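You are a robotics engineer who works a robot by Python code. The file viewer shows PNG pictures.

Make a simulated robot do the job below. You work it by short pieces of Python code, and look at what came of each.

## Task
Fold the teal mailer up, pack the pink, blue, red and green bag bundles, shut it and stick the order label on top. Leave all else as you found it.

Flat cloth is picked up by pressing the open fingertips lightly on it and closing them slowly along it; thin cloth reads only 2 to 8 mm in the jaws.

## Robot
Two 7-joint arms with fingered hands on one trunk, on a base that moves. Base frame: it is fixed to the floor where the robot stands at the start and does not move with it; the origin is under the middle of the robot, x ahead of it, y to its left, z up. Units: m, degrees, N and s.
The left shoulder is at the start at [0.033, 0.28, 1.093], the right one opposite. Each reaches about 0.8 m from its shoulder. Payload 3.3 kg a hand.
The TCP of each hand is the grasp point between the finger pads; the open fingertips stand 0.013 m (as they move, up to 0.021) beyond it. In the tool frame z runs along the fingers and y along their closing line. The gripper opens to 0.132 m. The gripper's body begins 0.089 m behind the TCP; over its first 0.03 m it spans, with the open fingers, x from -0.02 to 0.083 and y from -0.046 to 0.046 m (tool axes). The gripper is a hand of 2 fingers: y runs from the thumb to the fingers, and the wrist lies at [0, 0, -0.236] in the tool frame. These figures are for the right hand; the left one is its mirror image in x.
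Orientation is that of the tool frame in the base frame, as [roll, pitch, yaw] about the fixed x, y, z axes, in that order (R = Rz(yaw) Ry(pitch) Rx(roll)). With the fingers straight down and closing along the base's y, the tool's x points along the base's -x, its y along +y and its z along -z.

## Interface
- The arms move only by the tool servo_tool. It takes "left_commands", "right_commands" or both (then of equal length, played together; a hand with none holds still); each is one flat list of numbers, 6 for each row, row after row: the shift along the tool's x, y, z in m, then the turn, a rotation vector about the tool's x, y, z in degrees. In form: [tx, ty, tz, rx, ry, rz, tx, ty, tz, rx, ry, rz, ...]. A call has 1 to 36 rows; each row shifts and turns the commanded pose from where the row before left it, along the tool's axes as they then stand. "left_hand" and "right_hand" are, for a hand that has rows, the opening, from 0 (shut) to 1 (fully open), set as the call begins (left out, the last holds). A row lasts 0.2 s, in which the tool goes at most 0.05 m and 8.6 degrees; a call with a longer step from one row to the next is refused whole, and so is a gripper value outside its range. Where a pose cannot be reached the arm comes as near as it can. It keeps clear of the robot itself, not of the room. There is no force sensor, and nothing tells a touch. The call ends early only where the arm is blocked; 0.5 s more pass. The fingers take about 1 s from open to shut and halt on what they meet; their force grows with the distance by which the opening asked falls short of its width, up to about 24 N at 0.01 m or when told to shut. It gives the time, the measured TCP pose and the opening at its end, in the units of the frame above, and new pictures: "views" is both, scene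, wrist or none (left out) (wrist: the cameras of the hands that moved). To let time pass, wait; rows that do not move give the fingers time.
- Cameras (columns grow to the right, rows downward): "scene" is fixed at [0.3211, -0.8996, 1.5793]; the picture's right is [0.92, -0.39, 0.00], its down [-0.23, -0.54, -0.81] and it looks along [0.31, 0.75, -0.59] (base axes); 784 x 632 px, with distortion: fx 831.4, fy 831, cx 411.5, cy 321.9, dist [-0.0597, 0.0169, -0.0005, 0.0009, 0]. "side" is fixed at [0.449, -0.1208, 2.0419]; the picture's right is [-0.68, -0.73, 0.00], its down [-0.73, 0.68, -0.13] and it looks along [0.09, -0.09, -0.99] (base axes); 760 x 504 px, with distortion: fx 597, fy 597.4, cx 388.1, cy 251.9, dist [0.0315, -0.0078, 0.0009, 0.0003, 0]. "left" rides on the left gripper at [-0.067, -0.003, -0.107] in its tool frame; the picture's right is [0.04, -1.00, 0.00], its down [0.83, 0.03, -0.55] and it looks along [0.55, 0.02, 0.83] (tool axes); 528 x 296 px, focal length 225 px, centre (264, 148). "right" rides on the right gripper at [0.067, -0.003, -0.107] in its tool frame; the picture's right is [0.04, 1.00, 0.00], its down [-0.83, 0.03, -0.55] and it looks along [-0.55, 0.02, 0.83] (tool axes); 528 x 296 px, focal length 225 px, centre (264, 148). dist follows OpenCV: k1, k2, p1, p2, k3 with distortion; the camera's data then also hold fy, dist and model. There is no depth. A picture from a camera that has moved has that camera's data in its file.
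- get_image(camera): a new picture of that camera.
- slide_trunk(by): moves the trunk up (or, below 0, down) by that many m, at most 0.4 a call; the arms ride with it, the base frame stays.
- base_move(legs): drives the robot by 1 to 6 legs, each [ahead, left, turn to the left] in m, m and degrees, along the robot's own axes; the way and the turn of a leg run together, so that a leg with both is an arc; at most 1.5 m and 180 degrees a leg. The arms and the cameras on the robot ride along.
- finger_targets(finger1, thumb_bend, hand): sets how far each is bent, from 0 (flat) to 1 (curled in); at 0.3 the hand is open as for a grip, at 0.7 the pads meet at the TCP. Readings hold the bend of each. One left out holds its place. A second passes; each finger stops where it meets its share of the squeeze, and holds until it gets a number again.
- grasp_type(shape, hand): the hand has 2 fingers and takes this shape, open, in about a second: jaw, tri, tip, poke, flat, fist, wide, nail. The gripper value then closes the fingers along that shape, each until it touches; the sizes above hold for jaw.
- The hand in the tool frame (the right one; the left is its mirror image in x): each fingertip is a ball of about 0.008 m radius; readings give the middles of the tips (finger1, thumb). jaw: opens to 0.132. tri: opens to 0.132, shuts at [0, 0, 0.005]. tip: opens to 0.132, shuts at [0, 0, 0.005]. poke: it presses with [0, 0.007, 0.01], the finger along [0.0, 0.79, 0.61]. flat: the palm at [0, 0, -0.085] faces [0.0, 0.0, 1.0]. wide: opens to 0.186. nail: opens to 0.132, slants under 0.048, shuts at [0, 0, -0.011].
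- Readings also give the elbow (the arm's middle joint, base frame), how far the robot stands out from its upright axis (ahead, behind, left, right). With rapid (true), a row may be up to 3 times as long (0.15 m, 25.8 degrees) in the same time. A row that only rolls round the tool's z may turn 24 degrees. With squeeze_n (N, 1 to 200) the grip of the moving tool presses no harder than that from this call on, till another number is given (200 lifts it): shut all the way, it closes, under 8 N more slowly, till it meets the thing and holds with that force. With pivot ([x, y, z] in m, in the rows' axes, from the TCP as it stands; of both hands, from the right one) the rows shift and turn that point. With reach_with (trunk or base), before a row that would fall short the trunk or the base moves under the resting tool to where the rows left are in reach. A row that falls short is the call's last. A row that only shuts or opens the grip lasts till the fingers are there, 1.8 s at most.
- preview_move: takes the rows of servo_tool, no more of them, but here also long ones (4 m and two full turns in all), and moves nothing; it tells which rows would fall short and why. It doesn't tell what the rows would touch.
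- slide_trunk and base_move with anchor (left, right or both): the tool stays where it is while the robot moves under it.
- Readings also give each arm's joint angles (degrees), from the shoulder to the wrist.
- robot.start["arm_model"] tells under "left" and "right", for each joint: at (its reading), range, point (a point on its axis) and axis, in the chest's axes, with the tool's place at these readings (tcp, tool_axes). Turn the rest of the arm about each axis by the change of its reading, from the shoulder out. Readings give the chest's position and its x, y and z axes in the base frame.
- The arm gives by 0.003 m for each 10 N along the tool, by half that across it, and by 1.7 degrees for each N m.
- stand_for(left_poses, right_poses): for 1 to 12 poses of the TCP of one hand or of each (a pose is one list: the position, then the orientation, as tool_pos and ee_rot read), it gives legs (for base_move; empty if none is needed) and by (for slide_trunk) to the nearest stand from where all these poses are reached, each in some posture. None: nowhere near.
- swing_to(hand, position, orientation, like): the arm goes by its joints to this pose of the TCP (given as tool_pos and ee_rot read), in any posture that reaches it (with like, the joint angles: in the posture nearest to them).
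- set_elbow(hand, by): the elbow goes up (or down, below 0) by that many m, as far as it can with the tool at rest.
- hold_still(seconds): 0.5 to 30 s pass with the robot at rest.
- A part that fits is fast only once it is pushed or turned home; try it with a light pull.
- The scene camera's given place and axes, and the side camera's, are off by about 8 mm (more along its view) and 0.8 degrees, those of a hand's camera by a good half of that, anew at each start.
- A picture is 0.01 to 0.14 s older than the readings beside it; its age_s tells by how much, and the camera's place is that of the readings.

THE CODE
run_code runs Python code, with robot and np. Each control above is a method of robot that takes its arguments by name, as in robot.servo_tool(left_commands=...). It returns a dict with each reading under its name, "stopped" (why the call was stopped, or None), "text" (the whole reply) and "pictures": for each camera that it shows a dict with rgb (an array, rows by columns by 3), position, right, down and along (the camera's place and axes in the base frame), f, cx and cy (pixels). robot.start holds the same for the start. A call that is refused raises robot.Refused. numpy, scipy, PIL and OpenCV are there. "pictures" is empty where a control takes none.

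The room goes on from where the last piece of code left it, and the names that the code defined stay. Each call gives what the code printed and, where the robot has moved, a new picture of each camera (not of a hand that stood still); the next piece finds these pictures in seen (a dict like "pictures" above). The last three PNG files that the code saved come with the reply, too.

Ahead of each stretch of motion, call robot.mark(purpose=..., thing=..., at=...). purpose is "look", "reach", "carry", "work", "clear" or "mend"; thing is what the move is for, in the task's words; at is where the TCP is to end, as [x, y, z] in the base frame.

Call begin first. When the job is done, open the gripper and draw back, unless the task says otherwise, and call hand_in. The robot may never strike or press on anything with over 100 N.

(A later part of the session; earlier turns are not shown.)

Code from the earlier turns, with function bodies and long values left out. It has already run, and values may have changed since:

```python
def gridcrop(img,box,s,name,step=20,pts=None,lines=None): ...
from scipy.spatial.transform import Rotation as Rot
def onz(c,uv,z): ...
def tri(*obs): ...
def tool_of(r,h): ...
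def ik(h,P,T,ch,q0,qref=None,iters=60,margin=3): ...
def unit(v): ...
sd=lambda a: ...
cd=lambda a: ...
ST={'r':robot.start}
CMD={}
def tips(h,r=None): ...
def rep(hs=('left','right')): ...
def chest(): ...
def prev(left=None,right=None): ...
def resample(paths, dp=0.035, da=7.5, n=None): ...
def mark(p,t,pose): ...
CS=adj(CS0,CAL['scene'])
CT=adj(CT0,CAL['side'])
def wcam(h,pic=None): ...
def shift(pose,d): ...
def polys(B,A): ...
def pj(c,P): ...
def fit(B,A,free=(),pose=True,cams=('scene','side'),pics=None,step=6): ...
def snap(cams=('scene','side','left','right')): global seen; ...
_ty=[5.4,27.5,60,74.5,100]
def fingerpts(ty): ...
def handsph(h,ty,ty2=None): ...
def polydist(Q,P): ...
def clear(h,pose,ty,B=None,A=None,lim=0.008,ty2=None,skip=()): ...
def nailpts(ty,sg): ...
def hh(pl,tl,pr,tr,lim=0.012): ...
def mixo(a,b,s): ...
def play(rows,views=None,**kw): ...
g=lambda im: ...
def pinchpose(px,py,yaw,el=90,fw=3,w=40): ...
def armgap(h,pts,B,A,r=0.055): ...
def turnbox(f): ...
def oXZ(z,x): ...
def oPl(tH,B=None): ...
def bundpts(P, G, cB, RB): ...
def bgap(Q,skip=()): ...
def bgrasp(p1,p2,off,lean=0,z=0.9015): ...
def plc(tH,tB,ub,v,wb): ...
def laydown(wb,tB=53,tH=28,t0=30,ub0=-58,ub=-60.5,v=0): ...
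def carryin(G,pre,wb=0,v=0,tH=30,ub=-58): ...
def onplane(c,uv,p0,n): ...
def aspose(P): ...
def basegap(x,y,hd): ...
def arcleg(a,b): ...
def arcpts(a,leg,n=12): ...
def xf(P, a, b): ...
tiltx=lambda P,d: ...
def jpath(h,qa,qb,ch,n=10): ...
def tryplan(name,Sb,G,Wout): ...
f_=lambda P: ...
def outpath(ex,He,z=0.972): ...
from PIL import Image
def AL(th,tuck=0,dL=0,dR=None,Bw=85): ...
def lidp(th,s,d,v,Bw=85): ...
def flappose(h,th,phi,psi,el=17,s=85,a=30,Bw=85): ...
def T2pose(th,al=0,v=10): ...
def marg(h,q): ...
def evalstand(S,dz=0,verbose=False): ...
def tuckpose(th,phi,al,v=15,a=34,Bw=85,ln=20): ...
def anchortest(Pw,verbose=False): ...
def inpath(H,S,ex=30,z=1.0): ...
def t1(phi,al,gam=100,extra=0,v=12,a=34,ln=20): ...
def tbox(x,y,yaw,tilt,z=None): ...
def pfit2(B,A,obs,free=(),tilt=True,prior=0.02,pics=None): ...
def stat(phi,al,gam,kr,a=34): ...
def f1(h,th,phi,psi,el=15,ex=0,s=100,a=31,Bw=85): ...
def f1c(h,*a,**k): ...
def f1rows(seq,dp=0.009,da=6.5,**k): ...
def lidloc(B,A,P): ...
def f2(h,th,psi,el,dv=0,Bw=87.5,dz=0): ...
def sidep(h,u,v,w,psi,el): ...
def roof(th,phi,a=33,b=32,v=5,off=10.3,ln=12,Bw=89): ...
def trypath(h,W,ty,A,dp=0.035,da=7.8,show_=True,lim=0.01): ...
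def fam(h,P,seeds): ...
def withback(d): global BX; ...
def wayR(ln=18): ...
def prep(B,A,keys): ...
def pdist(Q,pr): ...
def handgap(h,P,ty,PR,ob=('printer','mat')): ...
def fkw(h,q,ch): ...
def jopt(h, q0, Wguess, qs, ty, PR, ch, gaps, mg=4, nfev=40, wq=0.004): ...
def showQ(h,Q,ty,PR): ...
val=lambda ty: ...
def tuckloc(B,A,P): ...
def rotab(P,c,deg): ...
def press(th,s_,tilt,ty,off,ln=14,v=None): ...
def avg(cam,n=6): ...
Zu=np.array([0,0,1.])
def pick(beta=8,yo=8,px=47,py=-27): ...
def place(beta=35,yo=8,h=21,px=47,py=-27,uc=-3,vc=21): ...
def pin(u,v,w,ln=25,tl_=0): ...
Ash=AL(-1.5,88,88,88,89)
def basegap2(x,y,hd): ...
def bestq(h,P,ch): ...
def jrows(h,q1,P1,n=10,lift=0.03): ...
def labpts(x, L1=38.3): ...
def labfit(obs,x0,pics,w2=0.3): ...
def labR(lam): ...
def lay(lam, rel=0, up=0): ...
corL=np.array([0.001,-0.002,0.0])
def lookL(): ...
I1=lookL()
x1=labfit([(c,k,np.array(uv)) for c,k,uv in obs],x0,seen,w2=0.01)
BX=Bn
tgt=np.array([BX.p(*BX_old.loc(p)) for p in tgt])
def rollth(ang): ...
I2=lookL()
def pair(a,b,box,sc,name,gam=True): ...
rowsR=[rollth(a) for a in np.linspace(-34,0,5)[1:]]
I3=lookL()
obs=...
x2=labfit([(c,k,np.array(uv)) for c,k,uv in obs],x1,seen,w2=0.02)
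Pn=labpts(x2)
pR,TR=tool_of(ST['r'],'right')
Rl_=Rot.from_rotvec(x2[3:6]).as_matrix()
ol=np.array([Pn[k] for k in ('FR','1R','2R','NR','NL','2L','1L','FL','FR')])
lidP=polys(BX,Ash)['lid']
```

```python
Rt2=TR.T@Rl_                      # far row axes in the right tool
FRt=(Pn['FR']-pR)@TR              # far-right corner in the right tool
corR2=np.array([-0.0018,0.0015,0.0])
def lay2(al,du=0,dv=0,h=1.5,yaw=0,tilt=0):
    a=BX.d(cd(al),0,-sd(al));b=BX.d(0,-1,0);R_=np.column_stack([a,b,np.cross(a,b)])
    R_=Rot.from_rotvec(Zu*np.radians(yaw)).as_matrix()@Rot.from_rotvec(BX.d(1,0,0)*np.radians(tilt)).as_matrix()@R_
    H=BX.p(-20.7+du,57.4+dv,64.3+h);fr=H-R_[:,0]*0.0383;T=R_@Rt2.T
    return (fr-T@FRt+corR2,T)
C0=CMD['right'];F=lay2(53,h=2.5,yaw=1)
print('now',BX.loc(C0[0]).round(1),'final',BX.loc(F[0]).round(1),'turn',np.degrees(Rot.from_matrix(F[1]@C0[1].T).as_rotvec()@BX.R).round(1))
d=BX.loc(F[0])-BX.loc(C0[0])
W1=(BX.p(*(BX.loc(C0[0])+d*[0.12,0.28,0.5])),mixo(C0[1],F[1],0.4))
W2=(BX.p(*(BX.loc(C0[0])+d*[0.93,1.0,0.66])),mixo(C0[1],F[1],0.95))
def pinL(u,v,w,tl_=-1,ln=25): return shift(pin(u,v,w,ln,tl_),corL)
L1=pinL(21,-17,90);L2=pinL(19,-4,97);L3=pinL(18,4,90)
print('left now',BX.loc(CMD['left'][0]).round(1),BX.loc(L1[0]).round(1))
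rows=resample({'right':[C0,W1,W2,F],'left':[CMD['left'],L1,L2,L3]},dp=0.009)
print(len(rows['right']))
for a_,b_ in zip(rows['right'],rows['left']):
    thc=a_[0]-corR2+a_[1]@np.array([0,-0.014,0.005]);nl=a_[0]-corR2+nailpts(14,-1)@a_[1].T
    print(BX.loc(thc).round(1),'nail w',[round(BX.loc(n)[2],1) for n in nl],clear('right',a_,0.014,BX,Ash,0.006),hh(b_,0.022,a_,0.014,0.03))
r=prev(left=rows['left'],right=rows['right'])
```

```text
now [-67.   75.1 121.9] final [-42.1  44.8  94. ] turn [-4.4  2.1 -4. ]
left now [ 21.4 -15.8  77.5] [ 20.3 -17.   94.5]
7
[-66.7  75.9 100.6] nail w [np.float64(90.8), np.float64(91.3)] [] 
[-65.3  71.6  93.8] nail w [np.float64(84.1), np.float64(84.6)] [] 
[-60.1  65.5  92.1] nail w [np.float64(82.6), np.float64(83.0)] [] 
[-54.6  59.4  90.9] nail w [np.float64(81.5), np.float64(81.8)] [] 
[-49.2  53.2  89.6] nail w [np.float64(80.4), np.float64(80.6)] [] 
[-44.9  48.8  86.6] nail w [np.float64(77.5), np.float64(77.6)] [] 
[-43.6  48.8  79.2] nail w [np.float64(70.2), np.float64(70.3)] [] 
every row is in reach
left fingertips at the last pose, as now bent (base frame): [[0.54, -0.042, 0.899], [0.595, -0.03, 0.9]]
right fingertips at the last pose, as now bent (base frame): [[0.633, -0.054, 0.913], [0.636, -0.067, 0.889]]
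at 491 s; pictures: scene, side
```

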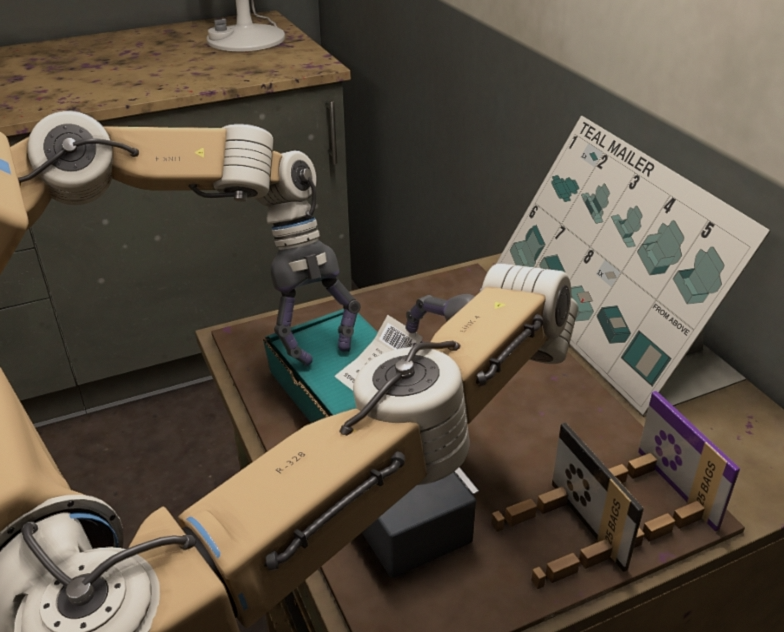

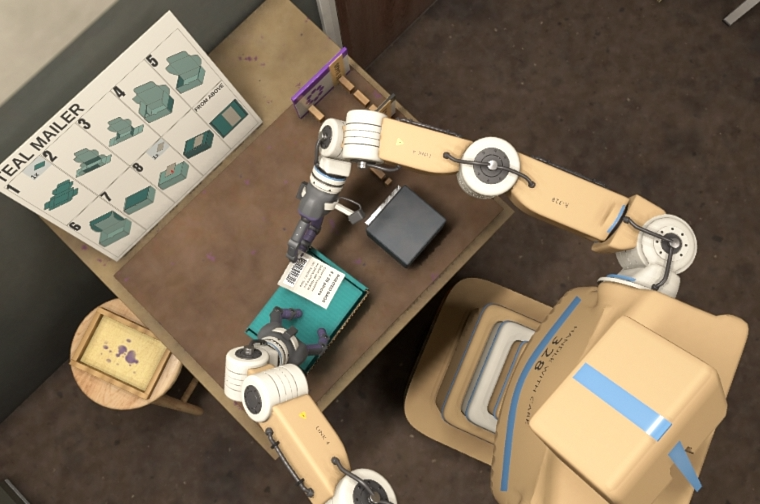

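```python
rr={h:v[:6] for h,v in rows.items()}
mark('mend','order label',rr['right'][-1])
r=play(rr,left_hand=0.14)
rep()
I4=lookL()
print('tipsR',[BX.loc(t).round(1) for t in tips('right')],'tipsL',[BX.loc(t).round(1) for t in tips('left')])
```

```text
left [ 0.564  -0.0284  0.9083]  dev mm [-1.9  0.2 -1.7] deg [ 0.  -0.1  0. ] gap 0.026 q [117.2, -3.0, -133.3, 47.9, -38.9, 63.6, -25.5] tips [[0.0001, 0.0214, 0.005], [-0.0001, -0.021, 0.0045]]
right [ 0.6393 -0.0661  0.9126]  dev mm [ 4.  -3.1  1.2] deg [ 0.1 -0.4 -0.1] gap 0.0096 q [81.0, 12.6, -50.1, 42.3, -70.4, 15.8, 33.2] tips [[-0.0001, 0.0136, 0.0051], [0.0005, -0.0133, 0.0055]]
tipsR [array([-46.4,  37.7, 112.1]), array([-46.3,  50. ,  88.2])] tipsL [array([41.4, -0.5, 94. ]), array([-1. , -0.9, 93.7])]
at 494 s; pictures: scene, right, left, side, a.png, b.png, c.png
```

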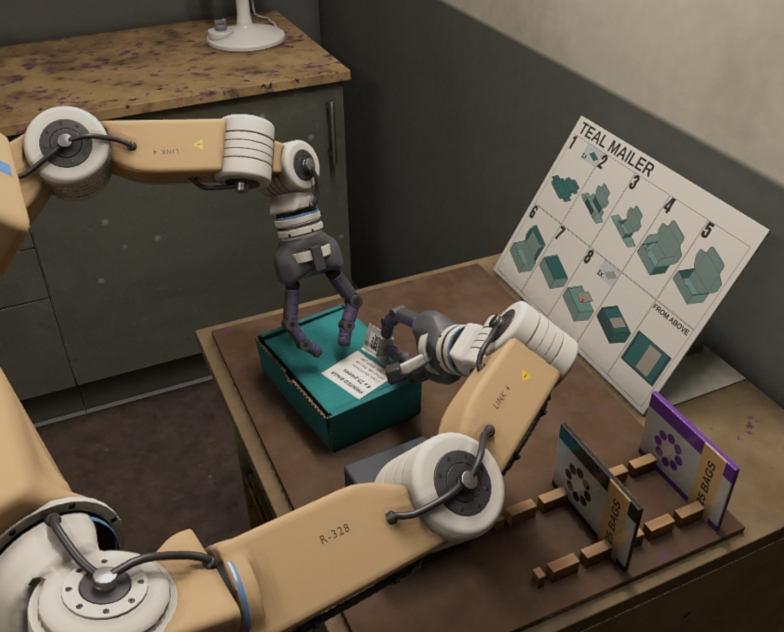

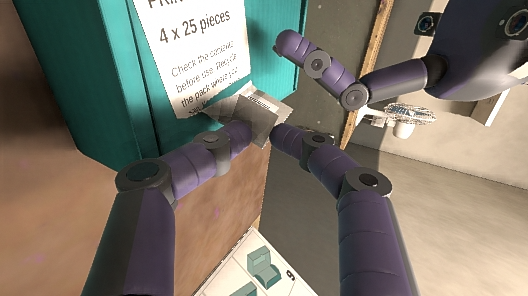

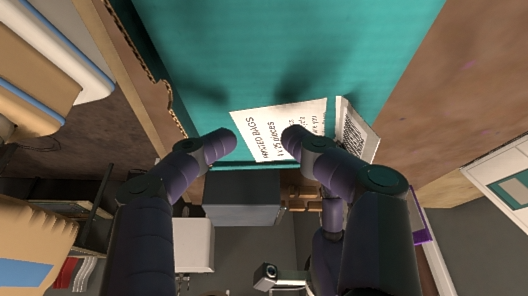

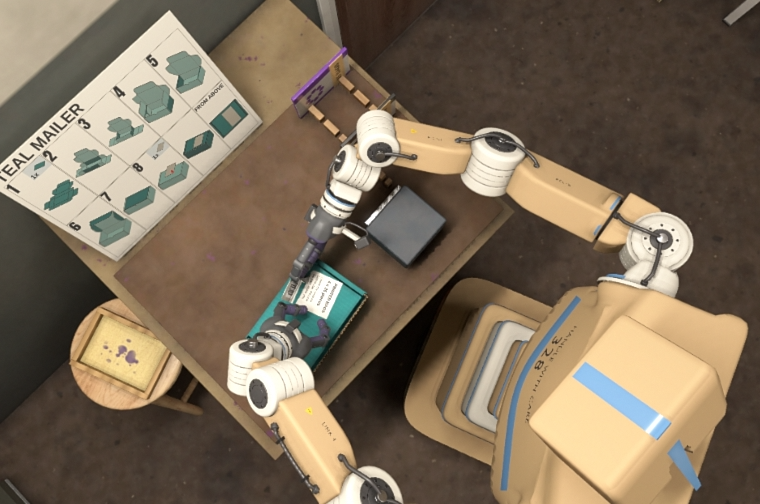

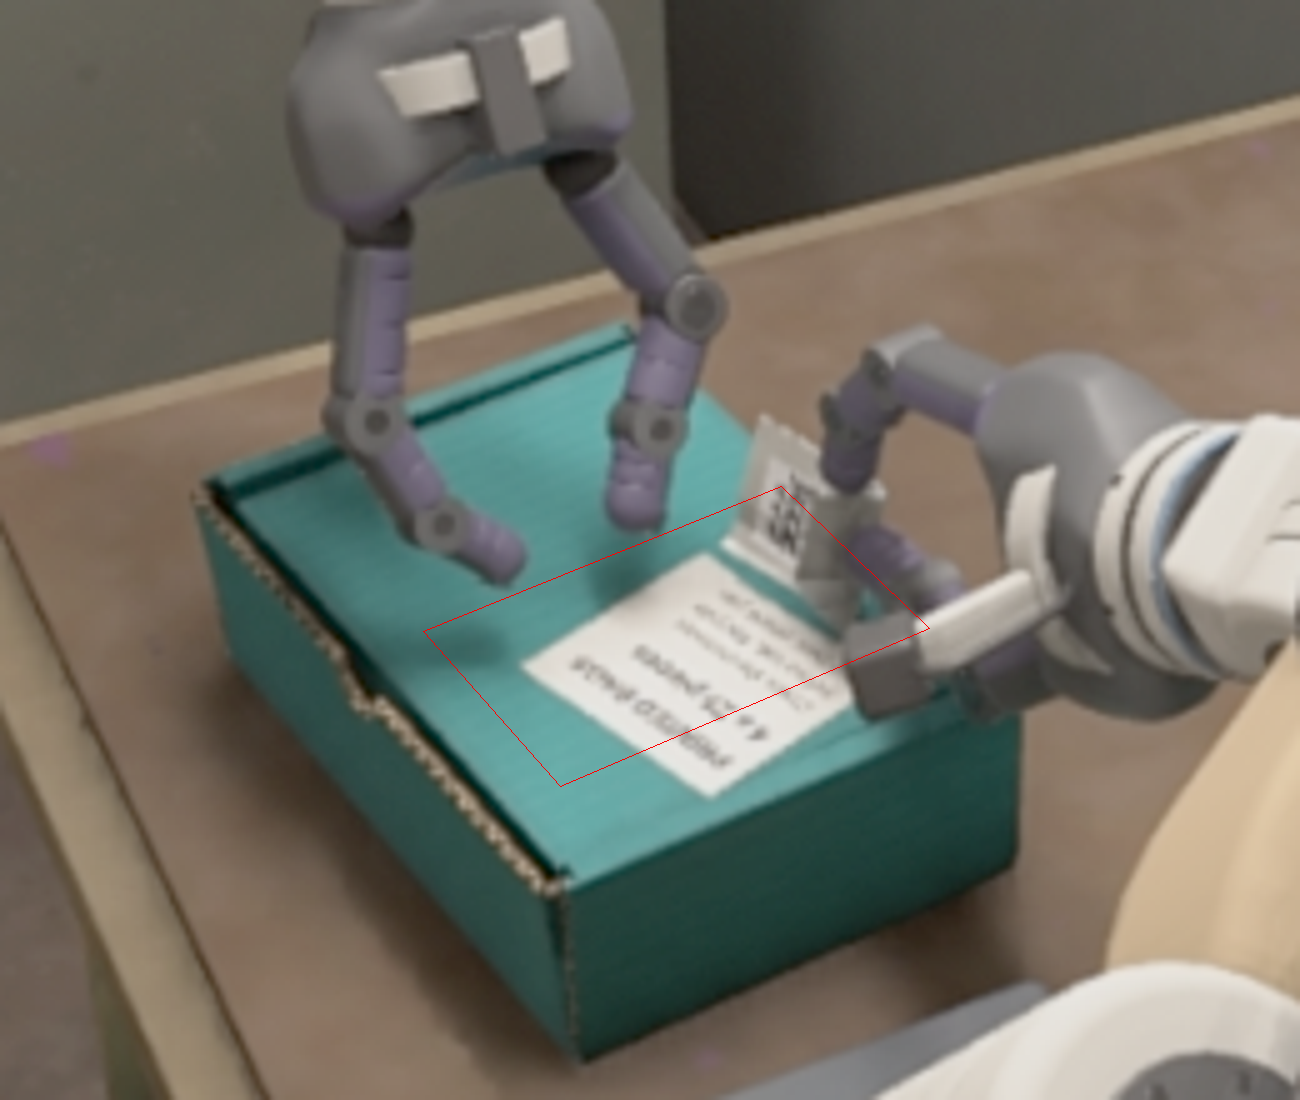

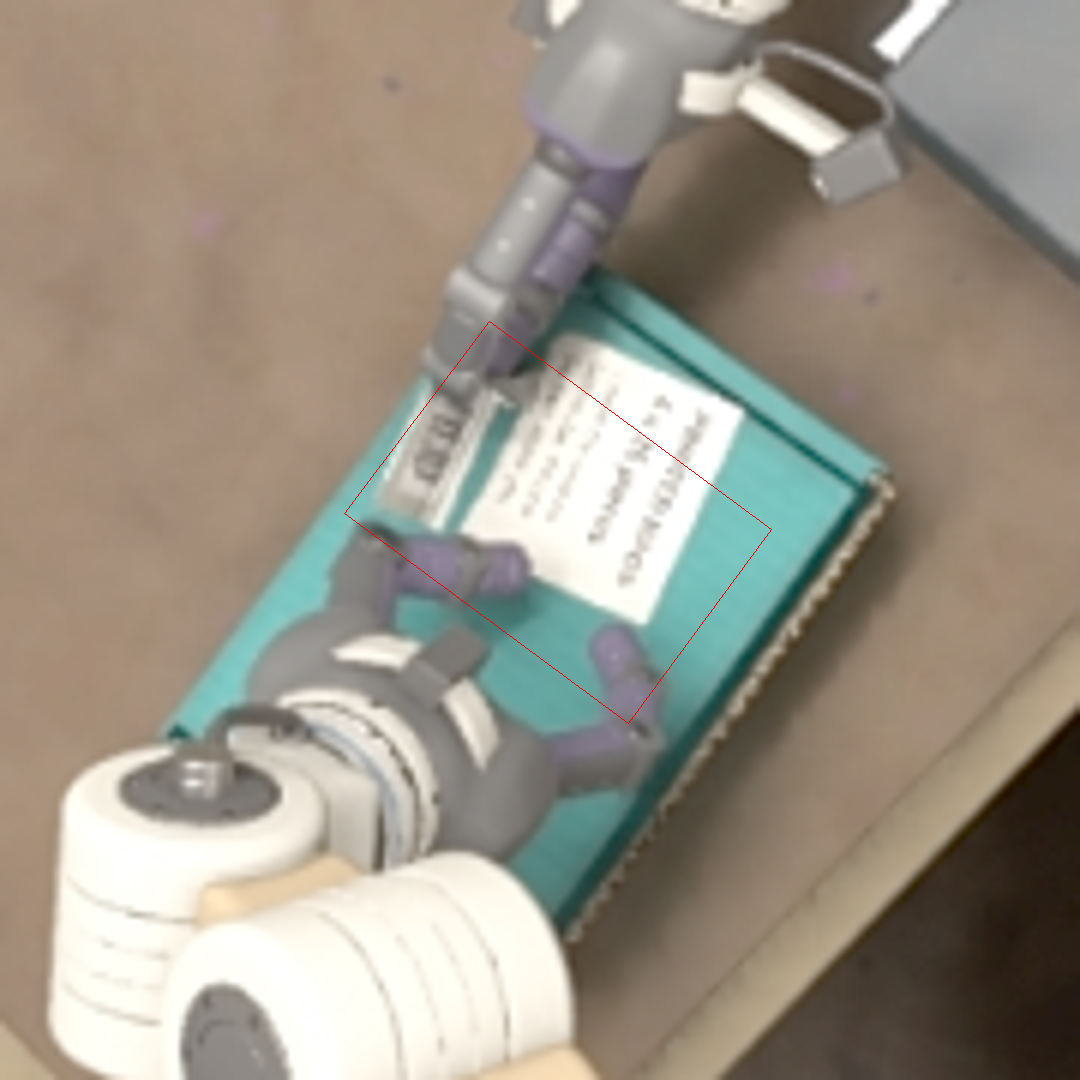

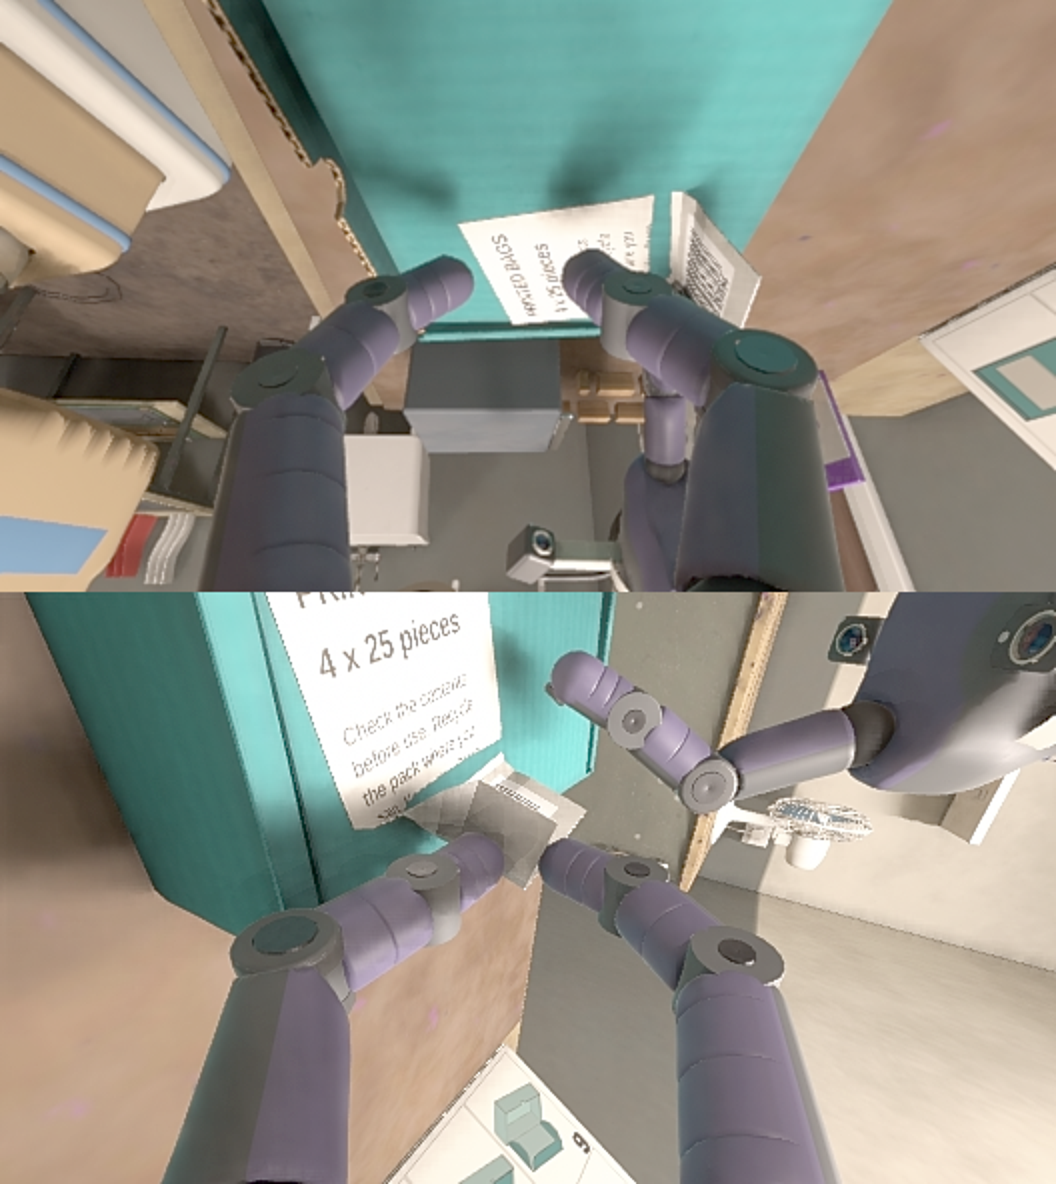

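```python
s=snap()
print(ST['r']['text'])
gridcrop(I4[3],(130,0,330,170),6.5,'/tmp/a.png',step=20)
gridcrop(g(I4[0]),(305,315,420,410),11,'/tmp/b.png',step=20)
gridcrop(I4[2],(215,80,400,185),7,'/tmp/c.png',step=20)
BX_1=BX
Bn,An=fit(BX,Ash,cams=('scene','side','left','right'))
print('shift',BX.loc(Bn.c).round(1))
```

```text
clock: 493.6
left_tool_pos: [0.564, -0.0284, 0.9083]
left_ee_rot: [179.0, -25.0, -78.6]
left_finger_gap: 0.026
left_shape: wide
left_bend: [0.62, 0.62]
left_fingertips: [[0.0001, 0.0214, 0.005], [-0.0001, -0.021, 0.0045]]
left_joint angles: [117.2, -3.0, -133.3, 47.9, -38.9, 63.6, -25.5]
left_elbow: [0.2874, 0.0719, 1.1867]
right_tool_pos: [0.6393, -0.0661, 0.9126]
right_ee_rot: [118.1, -0.2, -166.3]
right_finger_gap: 0.0096
right_shape: jaw
right_bend: [0.67, 0.67]
right_fingertips: [[-0.0001, 0.0136, 0.0051], [0.0005, -0.0133, 0.0055]]
right_joint angles: [81.0, 12.6, -50.1, 42.3, -70.4, 15.8, 33.2]
right_elbow: [0.5307, -0.4445, 1.0437]
left joints allow a turn about the tool's z of: [170.0, -150.0]
right joints allow a turn about the tool's z of: [170.0, -280.0]
trunk travel left (down, up): [-0.374, 0.387]
robot x, y, heading: [0.1091, -0.271, 23.7]
stands out: [0.592, 0.303, 0.34, 0.398]
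chest position: [0.1264, -0.2687, 1.09]
chest axes: [[0.9145, 0.3985, -0.0696], [-0.3994, 0.9168, 0.0012], [0.0643, 0.0267, 0.9976]]
box [ 0.5758 -0.0183] -167.66 {}
shift [  6.4 -10.4   0. ]
at 494 s; pictures: a.png, b.png, c.png
```

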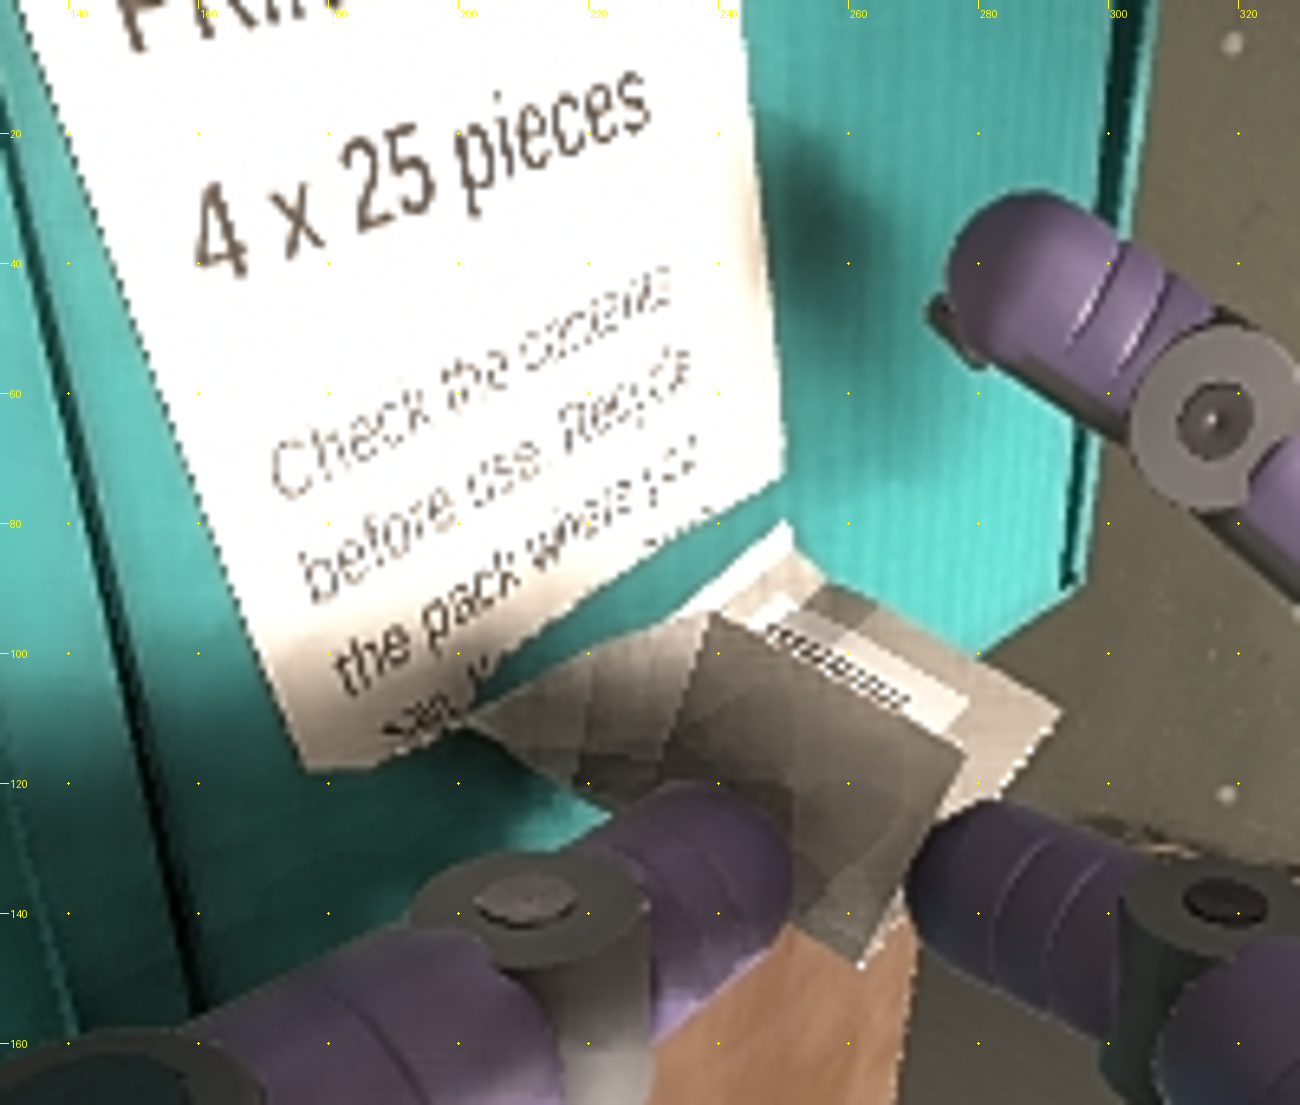

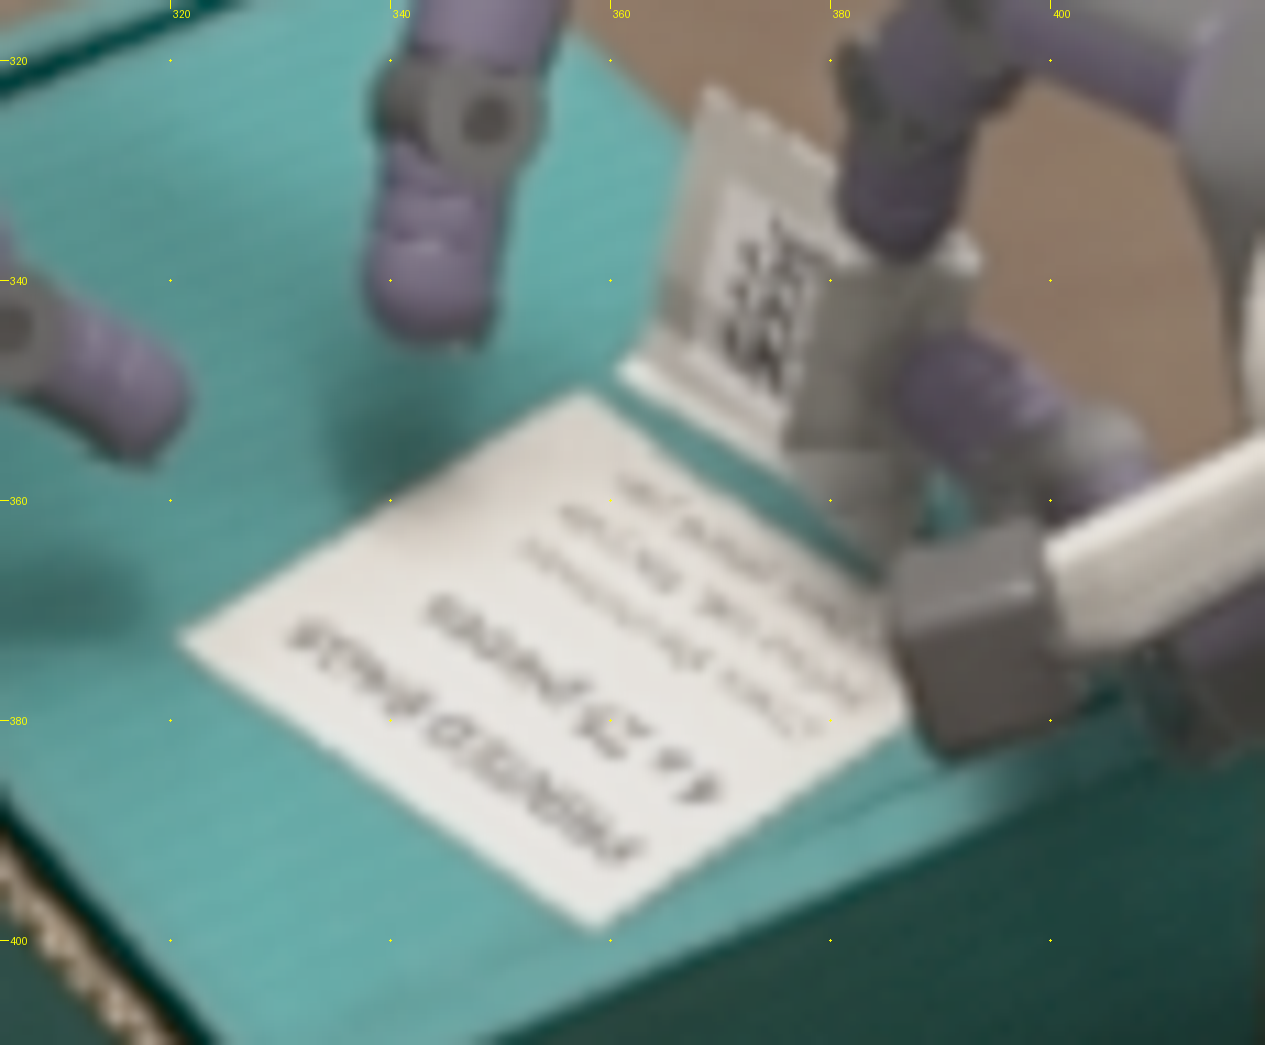

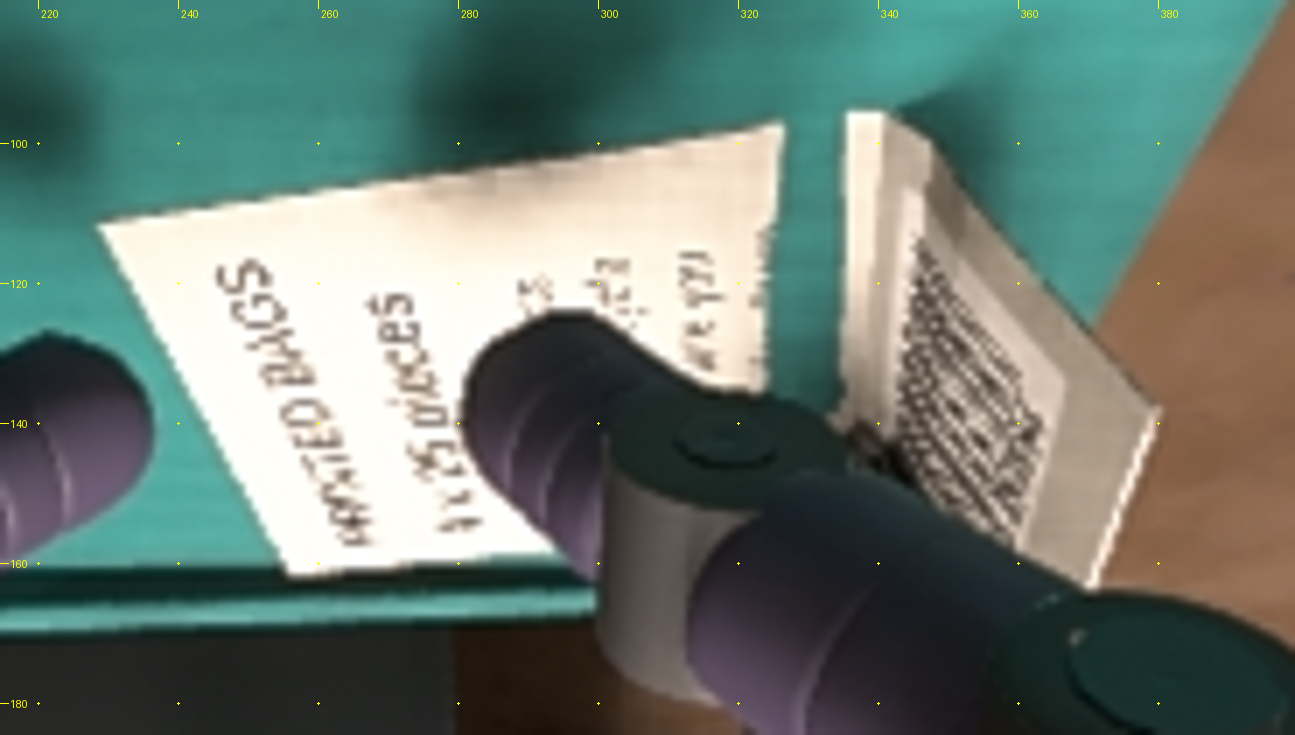

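```python
cL=wcam('left');cR=wcam('right')
BX=Bn
tgt=np.array([BX.p(*BX_1.loc(p)) for p in tgt])
pts={'NL':[(CS,(320.5,372.5)),(cL,(228.2,111.6))],'NR':[(CS,(358.6,399.6)),(cL,(255.8,162))],
'1L':[(CS,(360.5,348.2)),(cL,(335.6,95.3)),(cR,(250.5,79.5))],'1Lb':[(CS,(357.6,350)),(cL,(326.6,96.8)),(cR,(250.5,73))],
'FL':[(CS,(369,322.3)),(cL,(380.3,137.7)),(cR,(292.7,109))],
'flap hinge top':[(CS,(393,337.5)),(cR,(262,148.5))],'flap FR':[(CS,(379.7,338.8)),(cR,(277.5,114))],'flap 1R':[(CS,(376,355)),(cR,(238.8,93.8))]}
Q={}
for k,o in pts.items():
    Q[k],e=tri(*o);print(k,BX.loc(Q[k]).round(1),'err %.1f'%(e*1000))
print('1R',BX.loc(onz(cR,(176.5,118),BX.p(0,0,64.5)[2])).round(1))
print('tipsR',[BX.loc(t).round(1) for t in tips('right')],'tipsL',[BX.loc(t).round(1) for t in tips('left')])
print('lid corners', [BX.loc(p).round(1) for p in polys(BX,Ash)['lid']])
lidP=polys(BX,Ash)['lid']
gridcrop(g(avg('side')),(235,235,380,385),7,'/tmp/b.png',step=20,lines=[pj(CT,tgt),pj(CT,np.vstack([lidP,lidP[:1]]))])
gridcrop(g(avg('scene')),(490,100,784,420),4,'/tmp/c.png',step=0)
```

```text
NL [36.3 20.2 62.7] err 0.1
NR [23.8 96.8 63.1] err 0.1
1L [-35.2   6.7  65.7] err 1.3
1Lb [-29.9   7.7  65.8] err 1.5
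FL [-52.1   3.6 101.2] err 1.3
flap hinge top [-56.7  57.8 105.3] err 0.0
flap FR [-33.4  59.7 113.7] err 0.8
flap 1R [-25.1  64.1  93.6] err 0.0
1R [-40.1  79.4  64.5]
tipsR [array([-51.6,  49.4, 112.1]), array([-51.3,  61.7,  88.2])] tipsL [array([35.2,  9. , 94. ]), array([-7.2,  9.7, 93.7])]
lid corners [array([-70.1,  92.5,  62.5]), array([63.8, 92.5, 59. ]), array([ 63.8, -92.5,  59. ]), array([-70.1, -92.5,  62.5])]
at 494 s; pictures: b.png, c.png
```

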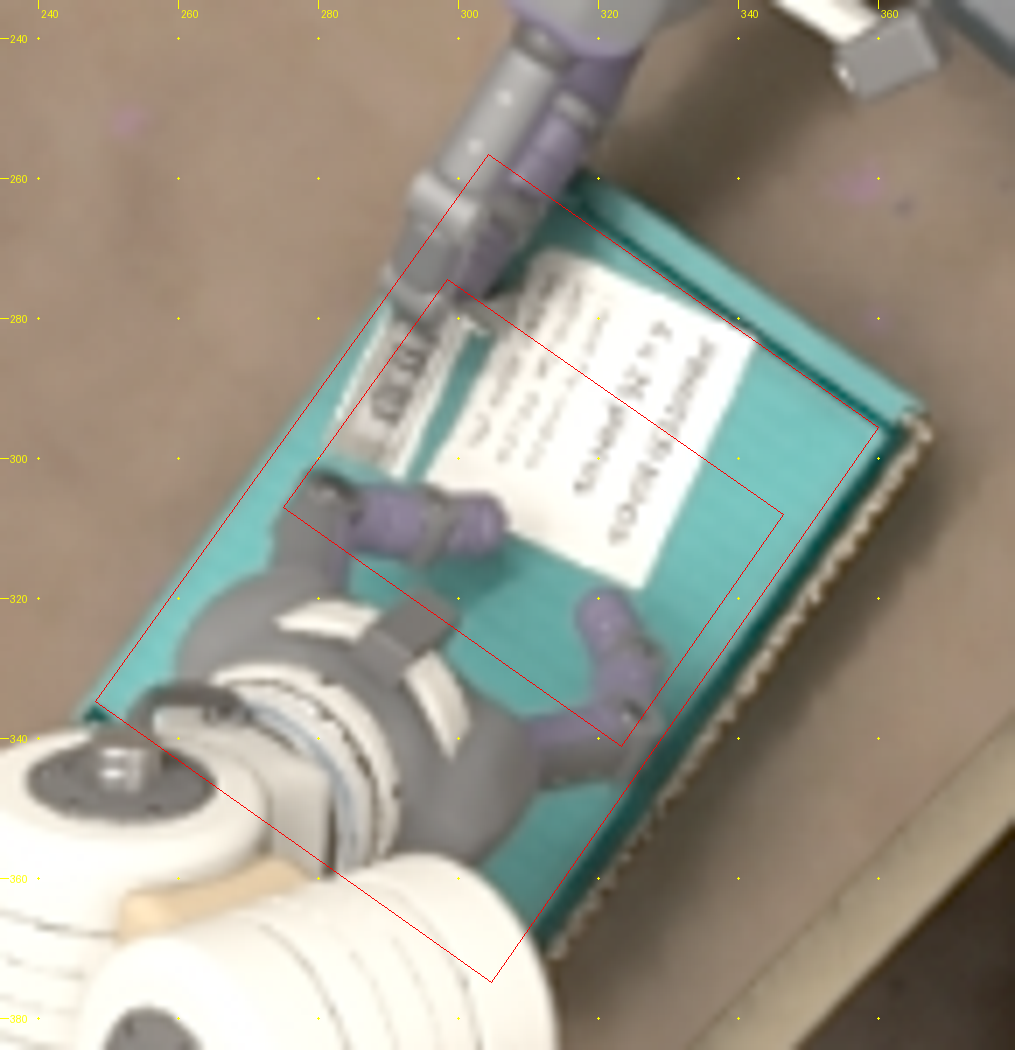

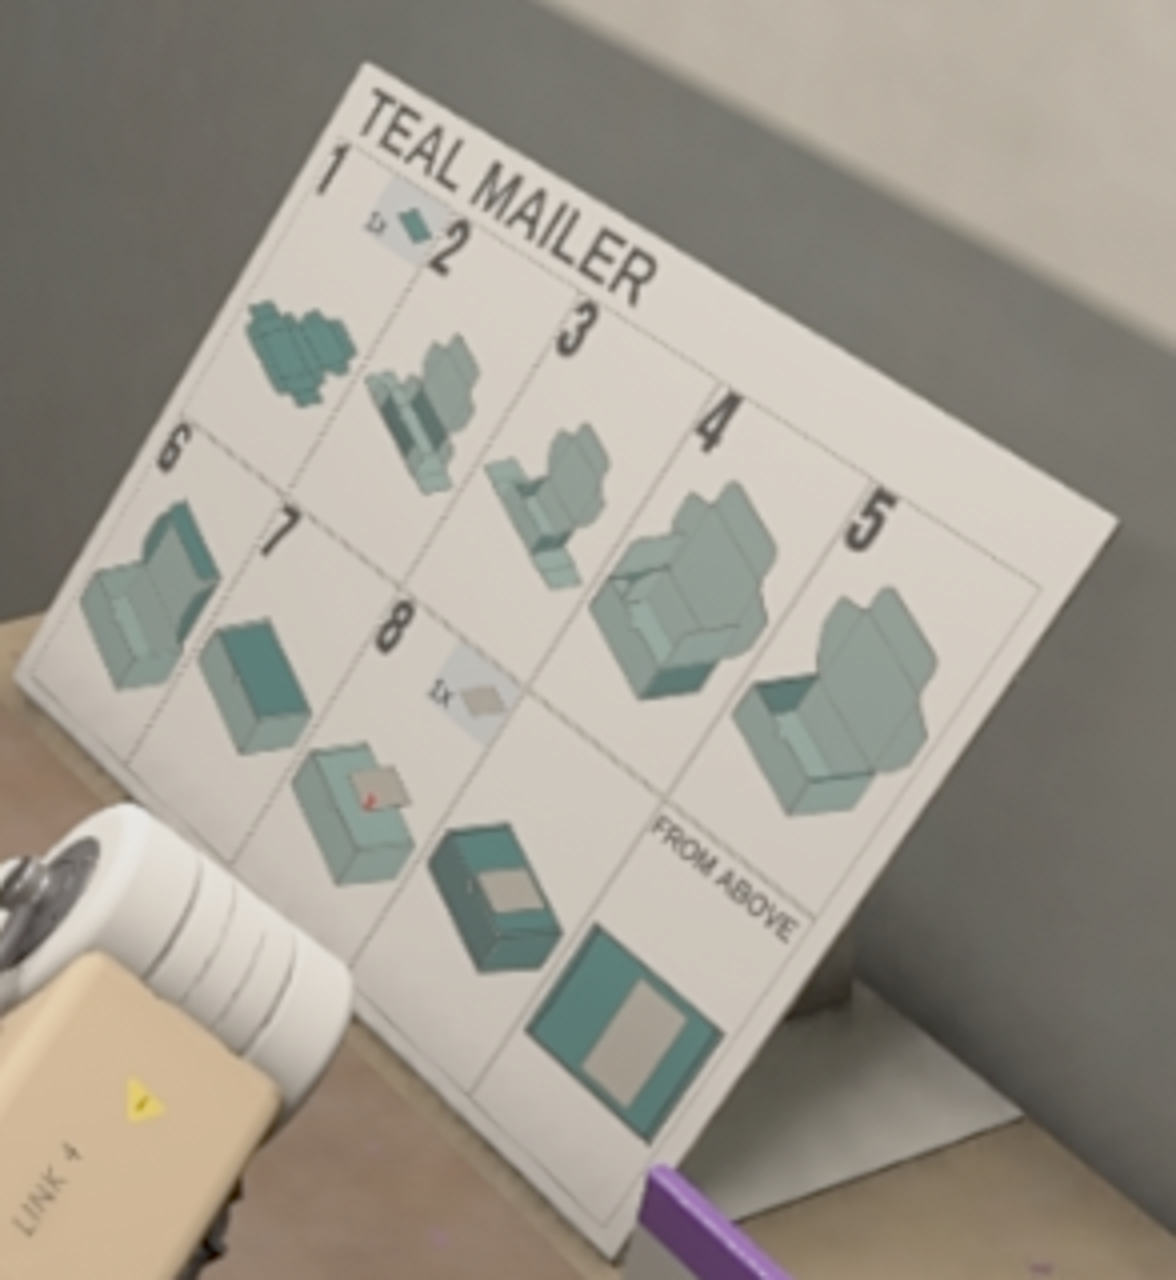

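```python
ch=chest()
def pinY(p,ln,tl_,yaw):
    # left pose: midpoint of the tips at p (box mm); wrist leaning ln to the left within the label's plane, that plane tilted tl_ toward the robot, yawed
    a=BX.d(cd(yaw),sd(yaw),0);b=BX.d(-sd(yaw),cd(yaw),0);up=Zu*cd(tl_)+a*sd(tl_)
    T=oXZ(-(up*cd(ln)-b*sd(ln)),b);return (BX.p(*p)-T@np.array([0,0,0.005]),T)
qL=np.array(ST['r']['left_joint angles'])
for ln in (15,25,35,45):
    out=[]
    for tl_ in (-10,0,5,10,15,20):
        H=np.array([-44.8,39,64.5]);p=H+29*np.array([sd(tl_)*cd(10),sd(tl_)*sd(10),cd(tl_)])
        P=pinY(p,ln,tl_,10);q,e,pts_=ik('left',*P,ch,qL,iters=60)
        out.append('tl%d e%.0f q4 %.0f q6 %.0f %s'%(tl_,e*1000,q[3],q[5],hh(P,0.008,tool_of(ST['r'],'right'),0.0135,0.03)))
    print(ln,out)
```

```text
15 ['tl-10 e107 q4 13 q6 86 ftip/ftip 2', 'tl0 e28 q4 24 q6 68 ttip/ftip 2', 'tl5 e9 q4 27 q6 65 tdist/ftip 2', 'tl10 e0 q4 36 q6 53 tdist/ftip 3', 'tl15 e0 q4 44 q6 31 tdist/ftip 4', 'tl20 e0 q4 57 q6 15 tdist/ftip 5']
25 ['tl-10 e79 q4 8 q6 90 ftip/ftip 2', 'tl0 e16 q4 31 q6 69 ttip/ftip 2', 'tl5 e0 q4 34 q6 59 ttip/ftip 3', 'tl10 e0 q4 41 q6 40 tdist/ftip 4', 'tl15 e0 q4 54 q6 23 tdist/ftip 5', 'tl20 e0 q4 65 q6 12 tdist/ftip 6']
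35 ['tl-10 e31 q4 23 q6 79 ftip/ftip 2', 'tl0 e0 q4 30 q6 66 ttip/ftip 2', 'tl5 e0 q4 37 q6 51 ttip/ftip 3', 'tl10 e0 q4 48 q6 34 ttip/ftip 4', 'tl15 e0 q4 60 q6 22 ttip/ftip 5', 'tl20 e0 q4 69 q6 13 ttip/ftip 7']
45 ['tl-10 e19 q4 23 q6 77 ftip/ftip 2', 'tl0 e0 q4 33 q6 61 ttip/ftip 2', 'tl5 e0 q4 41 q6 47 ttip/ftip 3', 'tl10 e0 q4 52 q6 34 ttip/ftip 4', 'tl15 e0 q4 62 q6 25 ttip/ftip 5', 'tl20 e0 q4 70 q6 17 ttip/ftip 7']
at 494 s; pictures: none, as the robot has not moved
```

```python
def handfine(h,ty):
    nm,C,r=handsph(h,ty);nm=list(nm);C=list(C);r=list(r)
    for i,n in enumerate(nm):
        if n.endswith('tip') or n.endswith('dist'): r[i]-=0.0006
    J=fingerpts(ty*1000 if ty<1 else ty);a=unit(J[3]-J[2]);d_=np.array([a[1],-a[0]])
    for n,sg in (('f',1),('t',-1)):
        for s_ in (10,4,-2):
            e=J[3]+s_*a+8.6*d_
            for x in (-6,0,6): nm.append(n+'nail');C.append(np.array([x,sg*e[0],e[1]])/1000);r.append(0.001)
    return nm,np.array(C),np.array(r)
print(_ty, fingerpts(27).round(1))
def hh2(pl,tl,pr,tr):
    nl,Cl,rl=handfine('left',tl);nr,Cr,rr=handfine('right',tr);Ql=pl[0]+Cl@pl[1].T;Qr=pr[0]+Cr@pr[1].T
    d=np.linalg.norm(Ql[:,None]-Qr[None],axis=2)-rl[:,None]-rr[None];i,j=np.unravel_index(d.argmin(),d.shape)
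    return '%s/%s %.1f'%(nl[i],nr[j],d[i,j]*1000)
def toLab(h,P,ty,polys_):
    nm,C,r=handfine(h,ty);Q_=P[0]+C@P[1].T;out=[]
    for k,pl in polys_.items():
        d=polydist(Q_,pl)-r;i=d.argmin();out.append('%s/%s %.1f'%(k,nm[i],d[i]*1000))
    return out
aL=BX.d(cd(10),sd(10),0);bL=BX.d(-sd(10),cd(10),0)
H1L=BX.p(-39.2,6.0,64.5);upF=(Zu*sd(70)-aL*cd(70))*0.0383
LAB={'far':np.array([H1L,H1L+bL*0.0516,H1L+bL*0.0516+upF,H1L+upF])}
fd=(aL*sd(70)+Zu*cd(70))*0.0258
LAB['flap']=np.array([H1L+bL*0.050,H1L+bL*0.050+fd,H1L+bL*0.050+fd+upF,H1L+bL*0.050+upF])
PRm=tool_of(ST['r'],'right')
Hp=BX.loc(H1L+bL*0.031)
G=pinY(Hp+27*np.array([sd(2)*cd(10),sd(2)*sd(10),cd(2)]),45,2,10)
print('pinch',BX.loc(G[0]).round(1))
for ty in (27,20,14,8): print(ty,hh2(G,ty,PRm,13.5),toLab('left',G,ty,LAB),clear('left',G,ty,BX,Ash,0.015))
W1=pinY((2,5,115),30,2,2);W2=pinY((-36,8,124),42,3,8);W3=shift(G,-0.022*G[1][:,2])
corL2=np.array([0.0012,-0.0005,0.001])
rowsL=resample({'left':[CMD['left']]+[shift(P,corL2) for P in (W1,W2,W3,G)]},dp=[0.02,0.02,0.016,0.009],da=6)['left']
for P in rowsL:
    P=shift(P,-corL2);print(BX.loc(P[0]).round(0),hh2(P,27,PRm,13.5),toLab('left',P,27,LAB),clear('left',P,27,BX,Ash,0.01))
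r=prev(left=rowsL)
```

```text
[5.4, 27.5, 60, 74.5, 100] [[ 28.  -90. ]
 [ 48.7 -45.9]
 [ 35.6 -18. ]
 [ 27.    5. ]]
pinch [-42.9  33.2  95. ]
27 tdist/fnail 12.0 ['far/ttip 6.7', 'flap/fnail 12.3'] []
20 tdist/fnail 7.8 ['far/ttip 0.2', 'flap/fnail 6.8'] []
14 tdist/fnail 5.8 ['far/ttip -5.4', 'flap/fnail 5.0'] []
8 tdist/fnail 4.9 ['far/tdist -7.6', 'flap/fnail 5.0'] []
[  5.   4. 115.] tnail/fnail 25.9 ['far/tnail 21.1', 'flap/tnail 40.6'] []
[ -8.   3. 122.] tnail/fnail 19.9 ['far/tnail 11.3', 'flap/tnail 39.7'] []
[-24.   4. 125.] tnail/fnail 20.0 ['far/tnail 8.7', 'flap/tnail 39.5'] []
[-36.   7. 125.] tnail/fnail 22.0 ['far/ttip 16.3', 'flap/tnail 38.9'] []
[-39.  16. 114.] ttip/fnail 14.9 ['far/ttip 7.9', 'flap/tnail 28.9'] []
[-41.  22. 106.] ttip/fnail 10.7 ['far/ttip 4.8', 'flap/fnail 22.8'] []
[-42.  28. 101.] ttip/fnail 10.1 ['far/ttip 4.8', 'flap/fnail 17.3'] []
[-43.  33.  95.] tdist/fnail 12.0 ['far/ttip 6.7', 'flap/fnail 12.3'] []
every row is in reach
left fingertips at the last pose, as now bent (base frame): [[0.607, -0.053, 0.901], [0.645, -0.036, 0.903]]
at 494 s; pictures: scene, side
```

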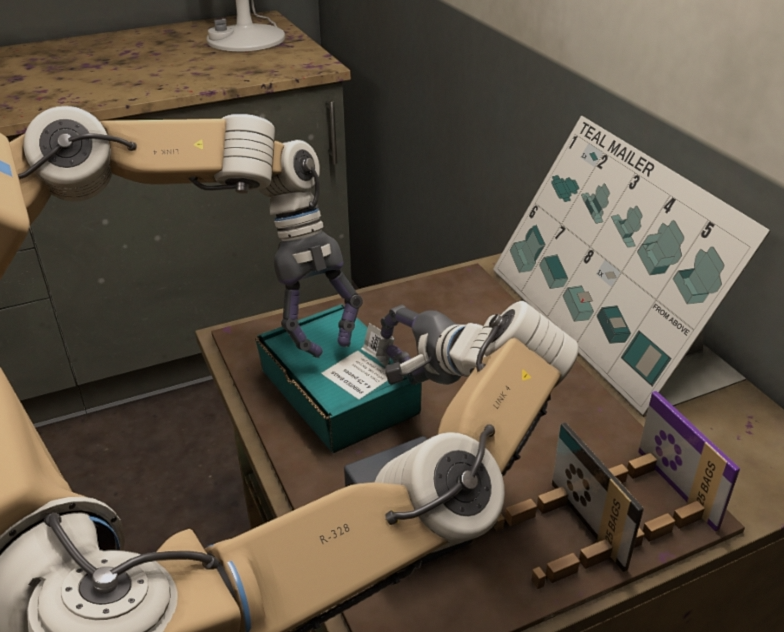

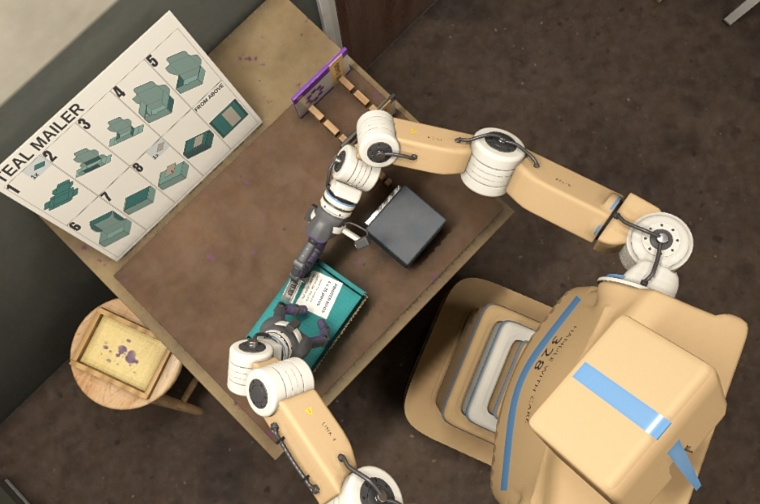

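```python
mark('mend','order label',rowsL[-1])
r=play({'left':rowsL},left_hand=0.25)
rep()
I5=lookL()
print('tipsR',[BX.loc(t).round(1) for t in tips('right')],'tipsL',[BX.loc(t).round(1) for t in tips('left')])
```

```text
left [ 0.6266 -0.0407  0.905 ]  dev mm [ 0.5  1.4 -1.1] deg [ 0.3 -0.  -0.1] gap 0.0467 q [104.6, 3.6, -117.7, 40.3, -31.4, 55.6, -21.3] tips [[-0.0004, 0.0317, 0.0054], [0.0009, -0.0315, 0.0048]]
right [ 0.6381 -0.0652  0.912 ]  dev mm [ 2.8 -2.2  0.6] deg [-0.  -0.3 -0.1] gap 0.0111 q [80.9, 12.5, -50.2, 42.3, -70.4, 15.8, 33.3] tips [[0.0003, 0.0143, 0.0055], [-0.0001, -0.0145, 0.0049]]
tipsR [array([-50.3,  47.5, 111.9]), array([-50.9,  61.7,  86.8])] tipsL [array([-14.3,  41.6,  89.6]), array([-76.6,  31.3,  93.3])]
at 496 s; pictures: scene, left, side, a.png, b.png, c.png
```

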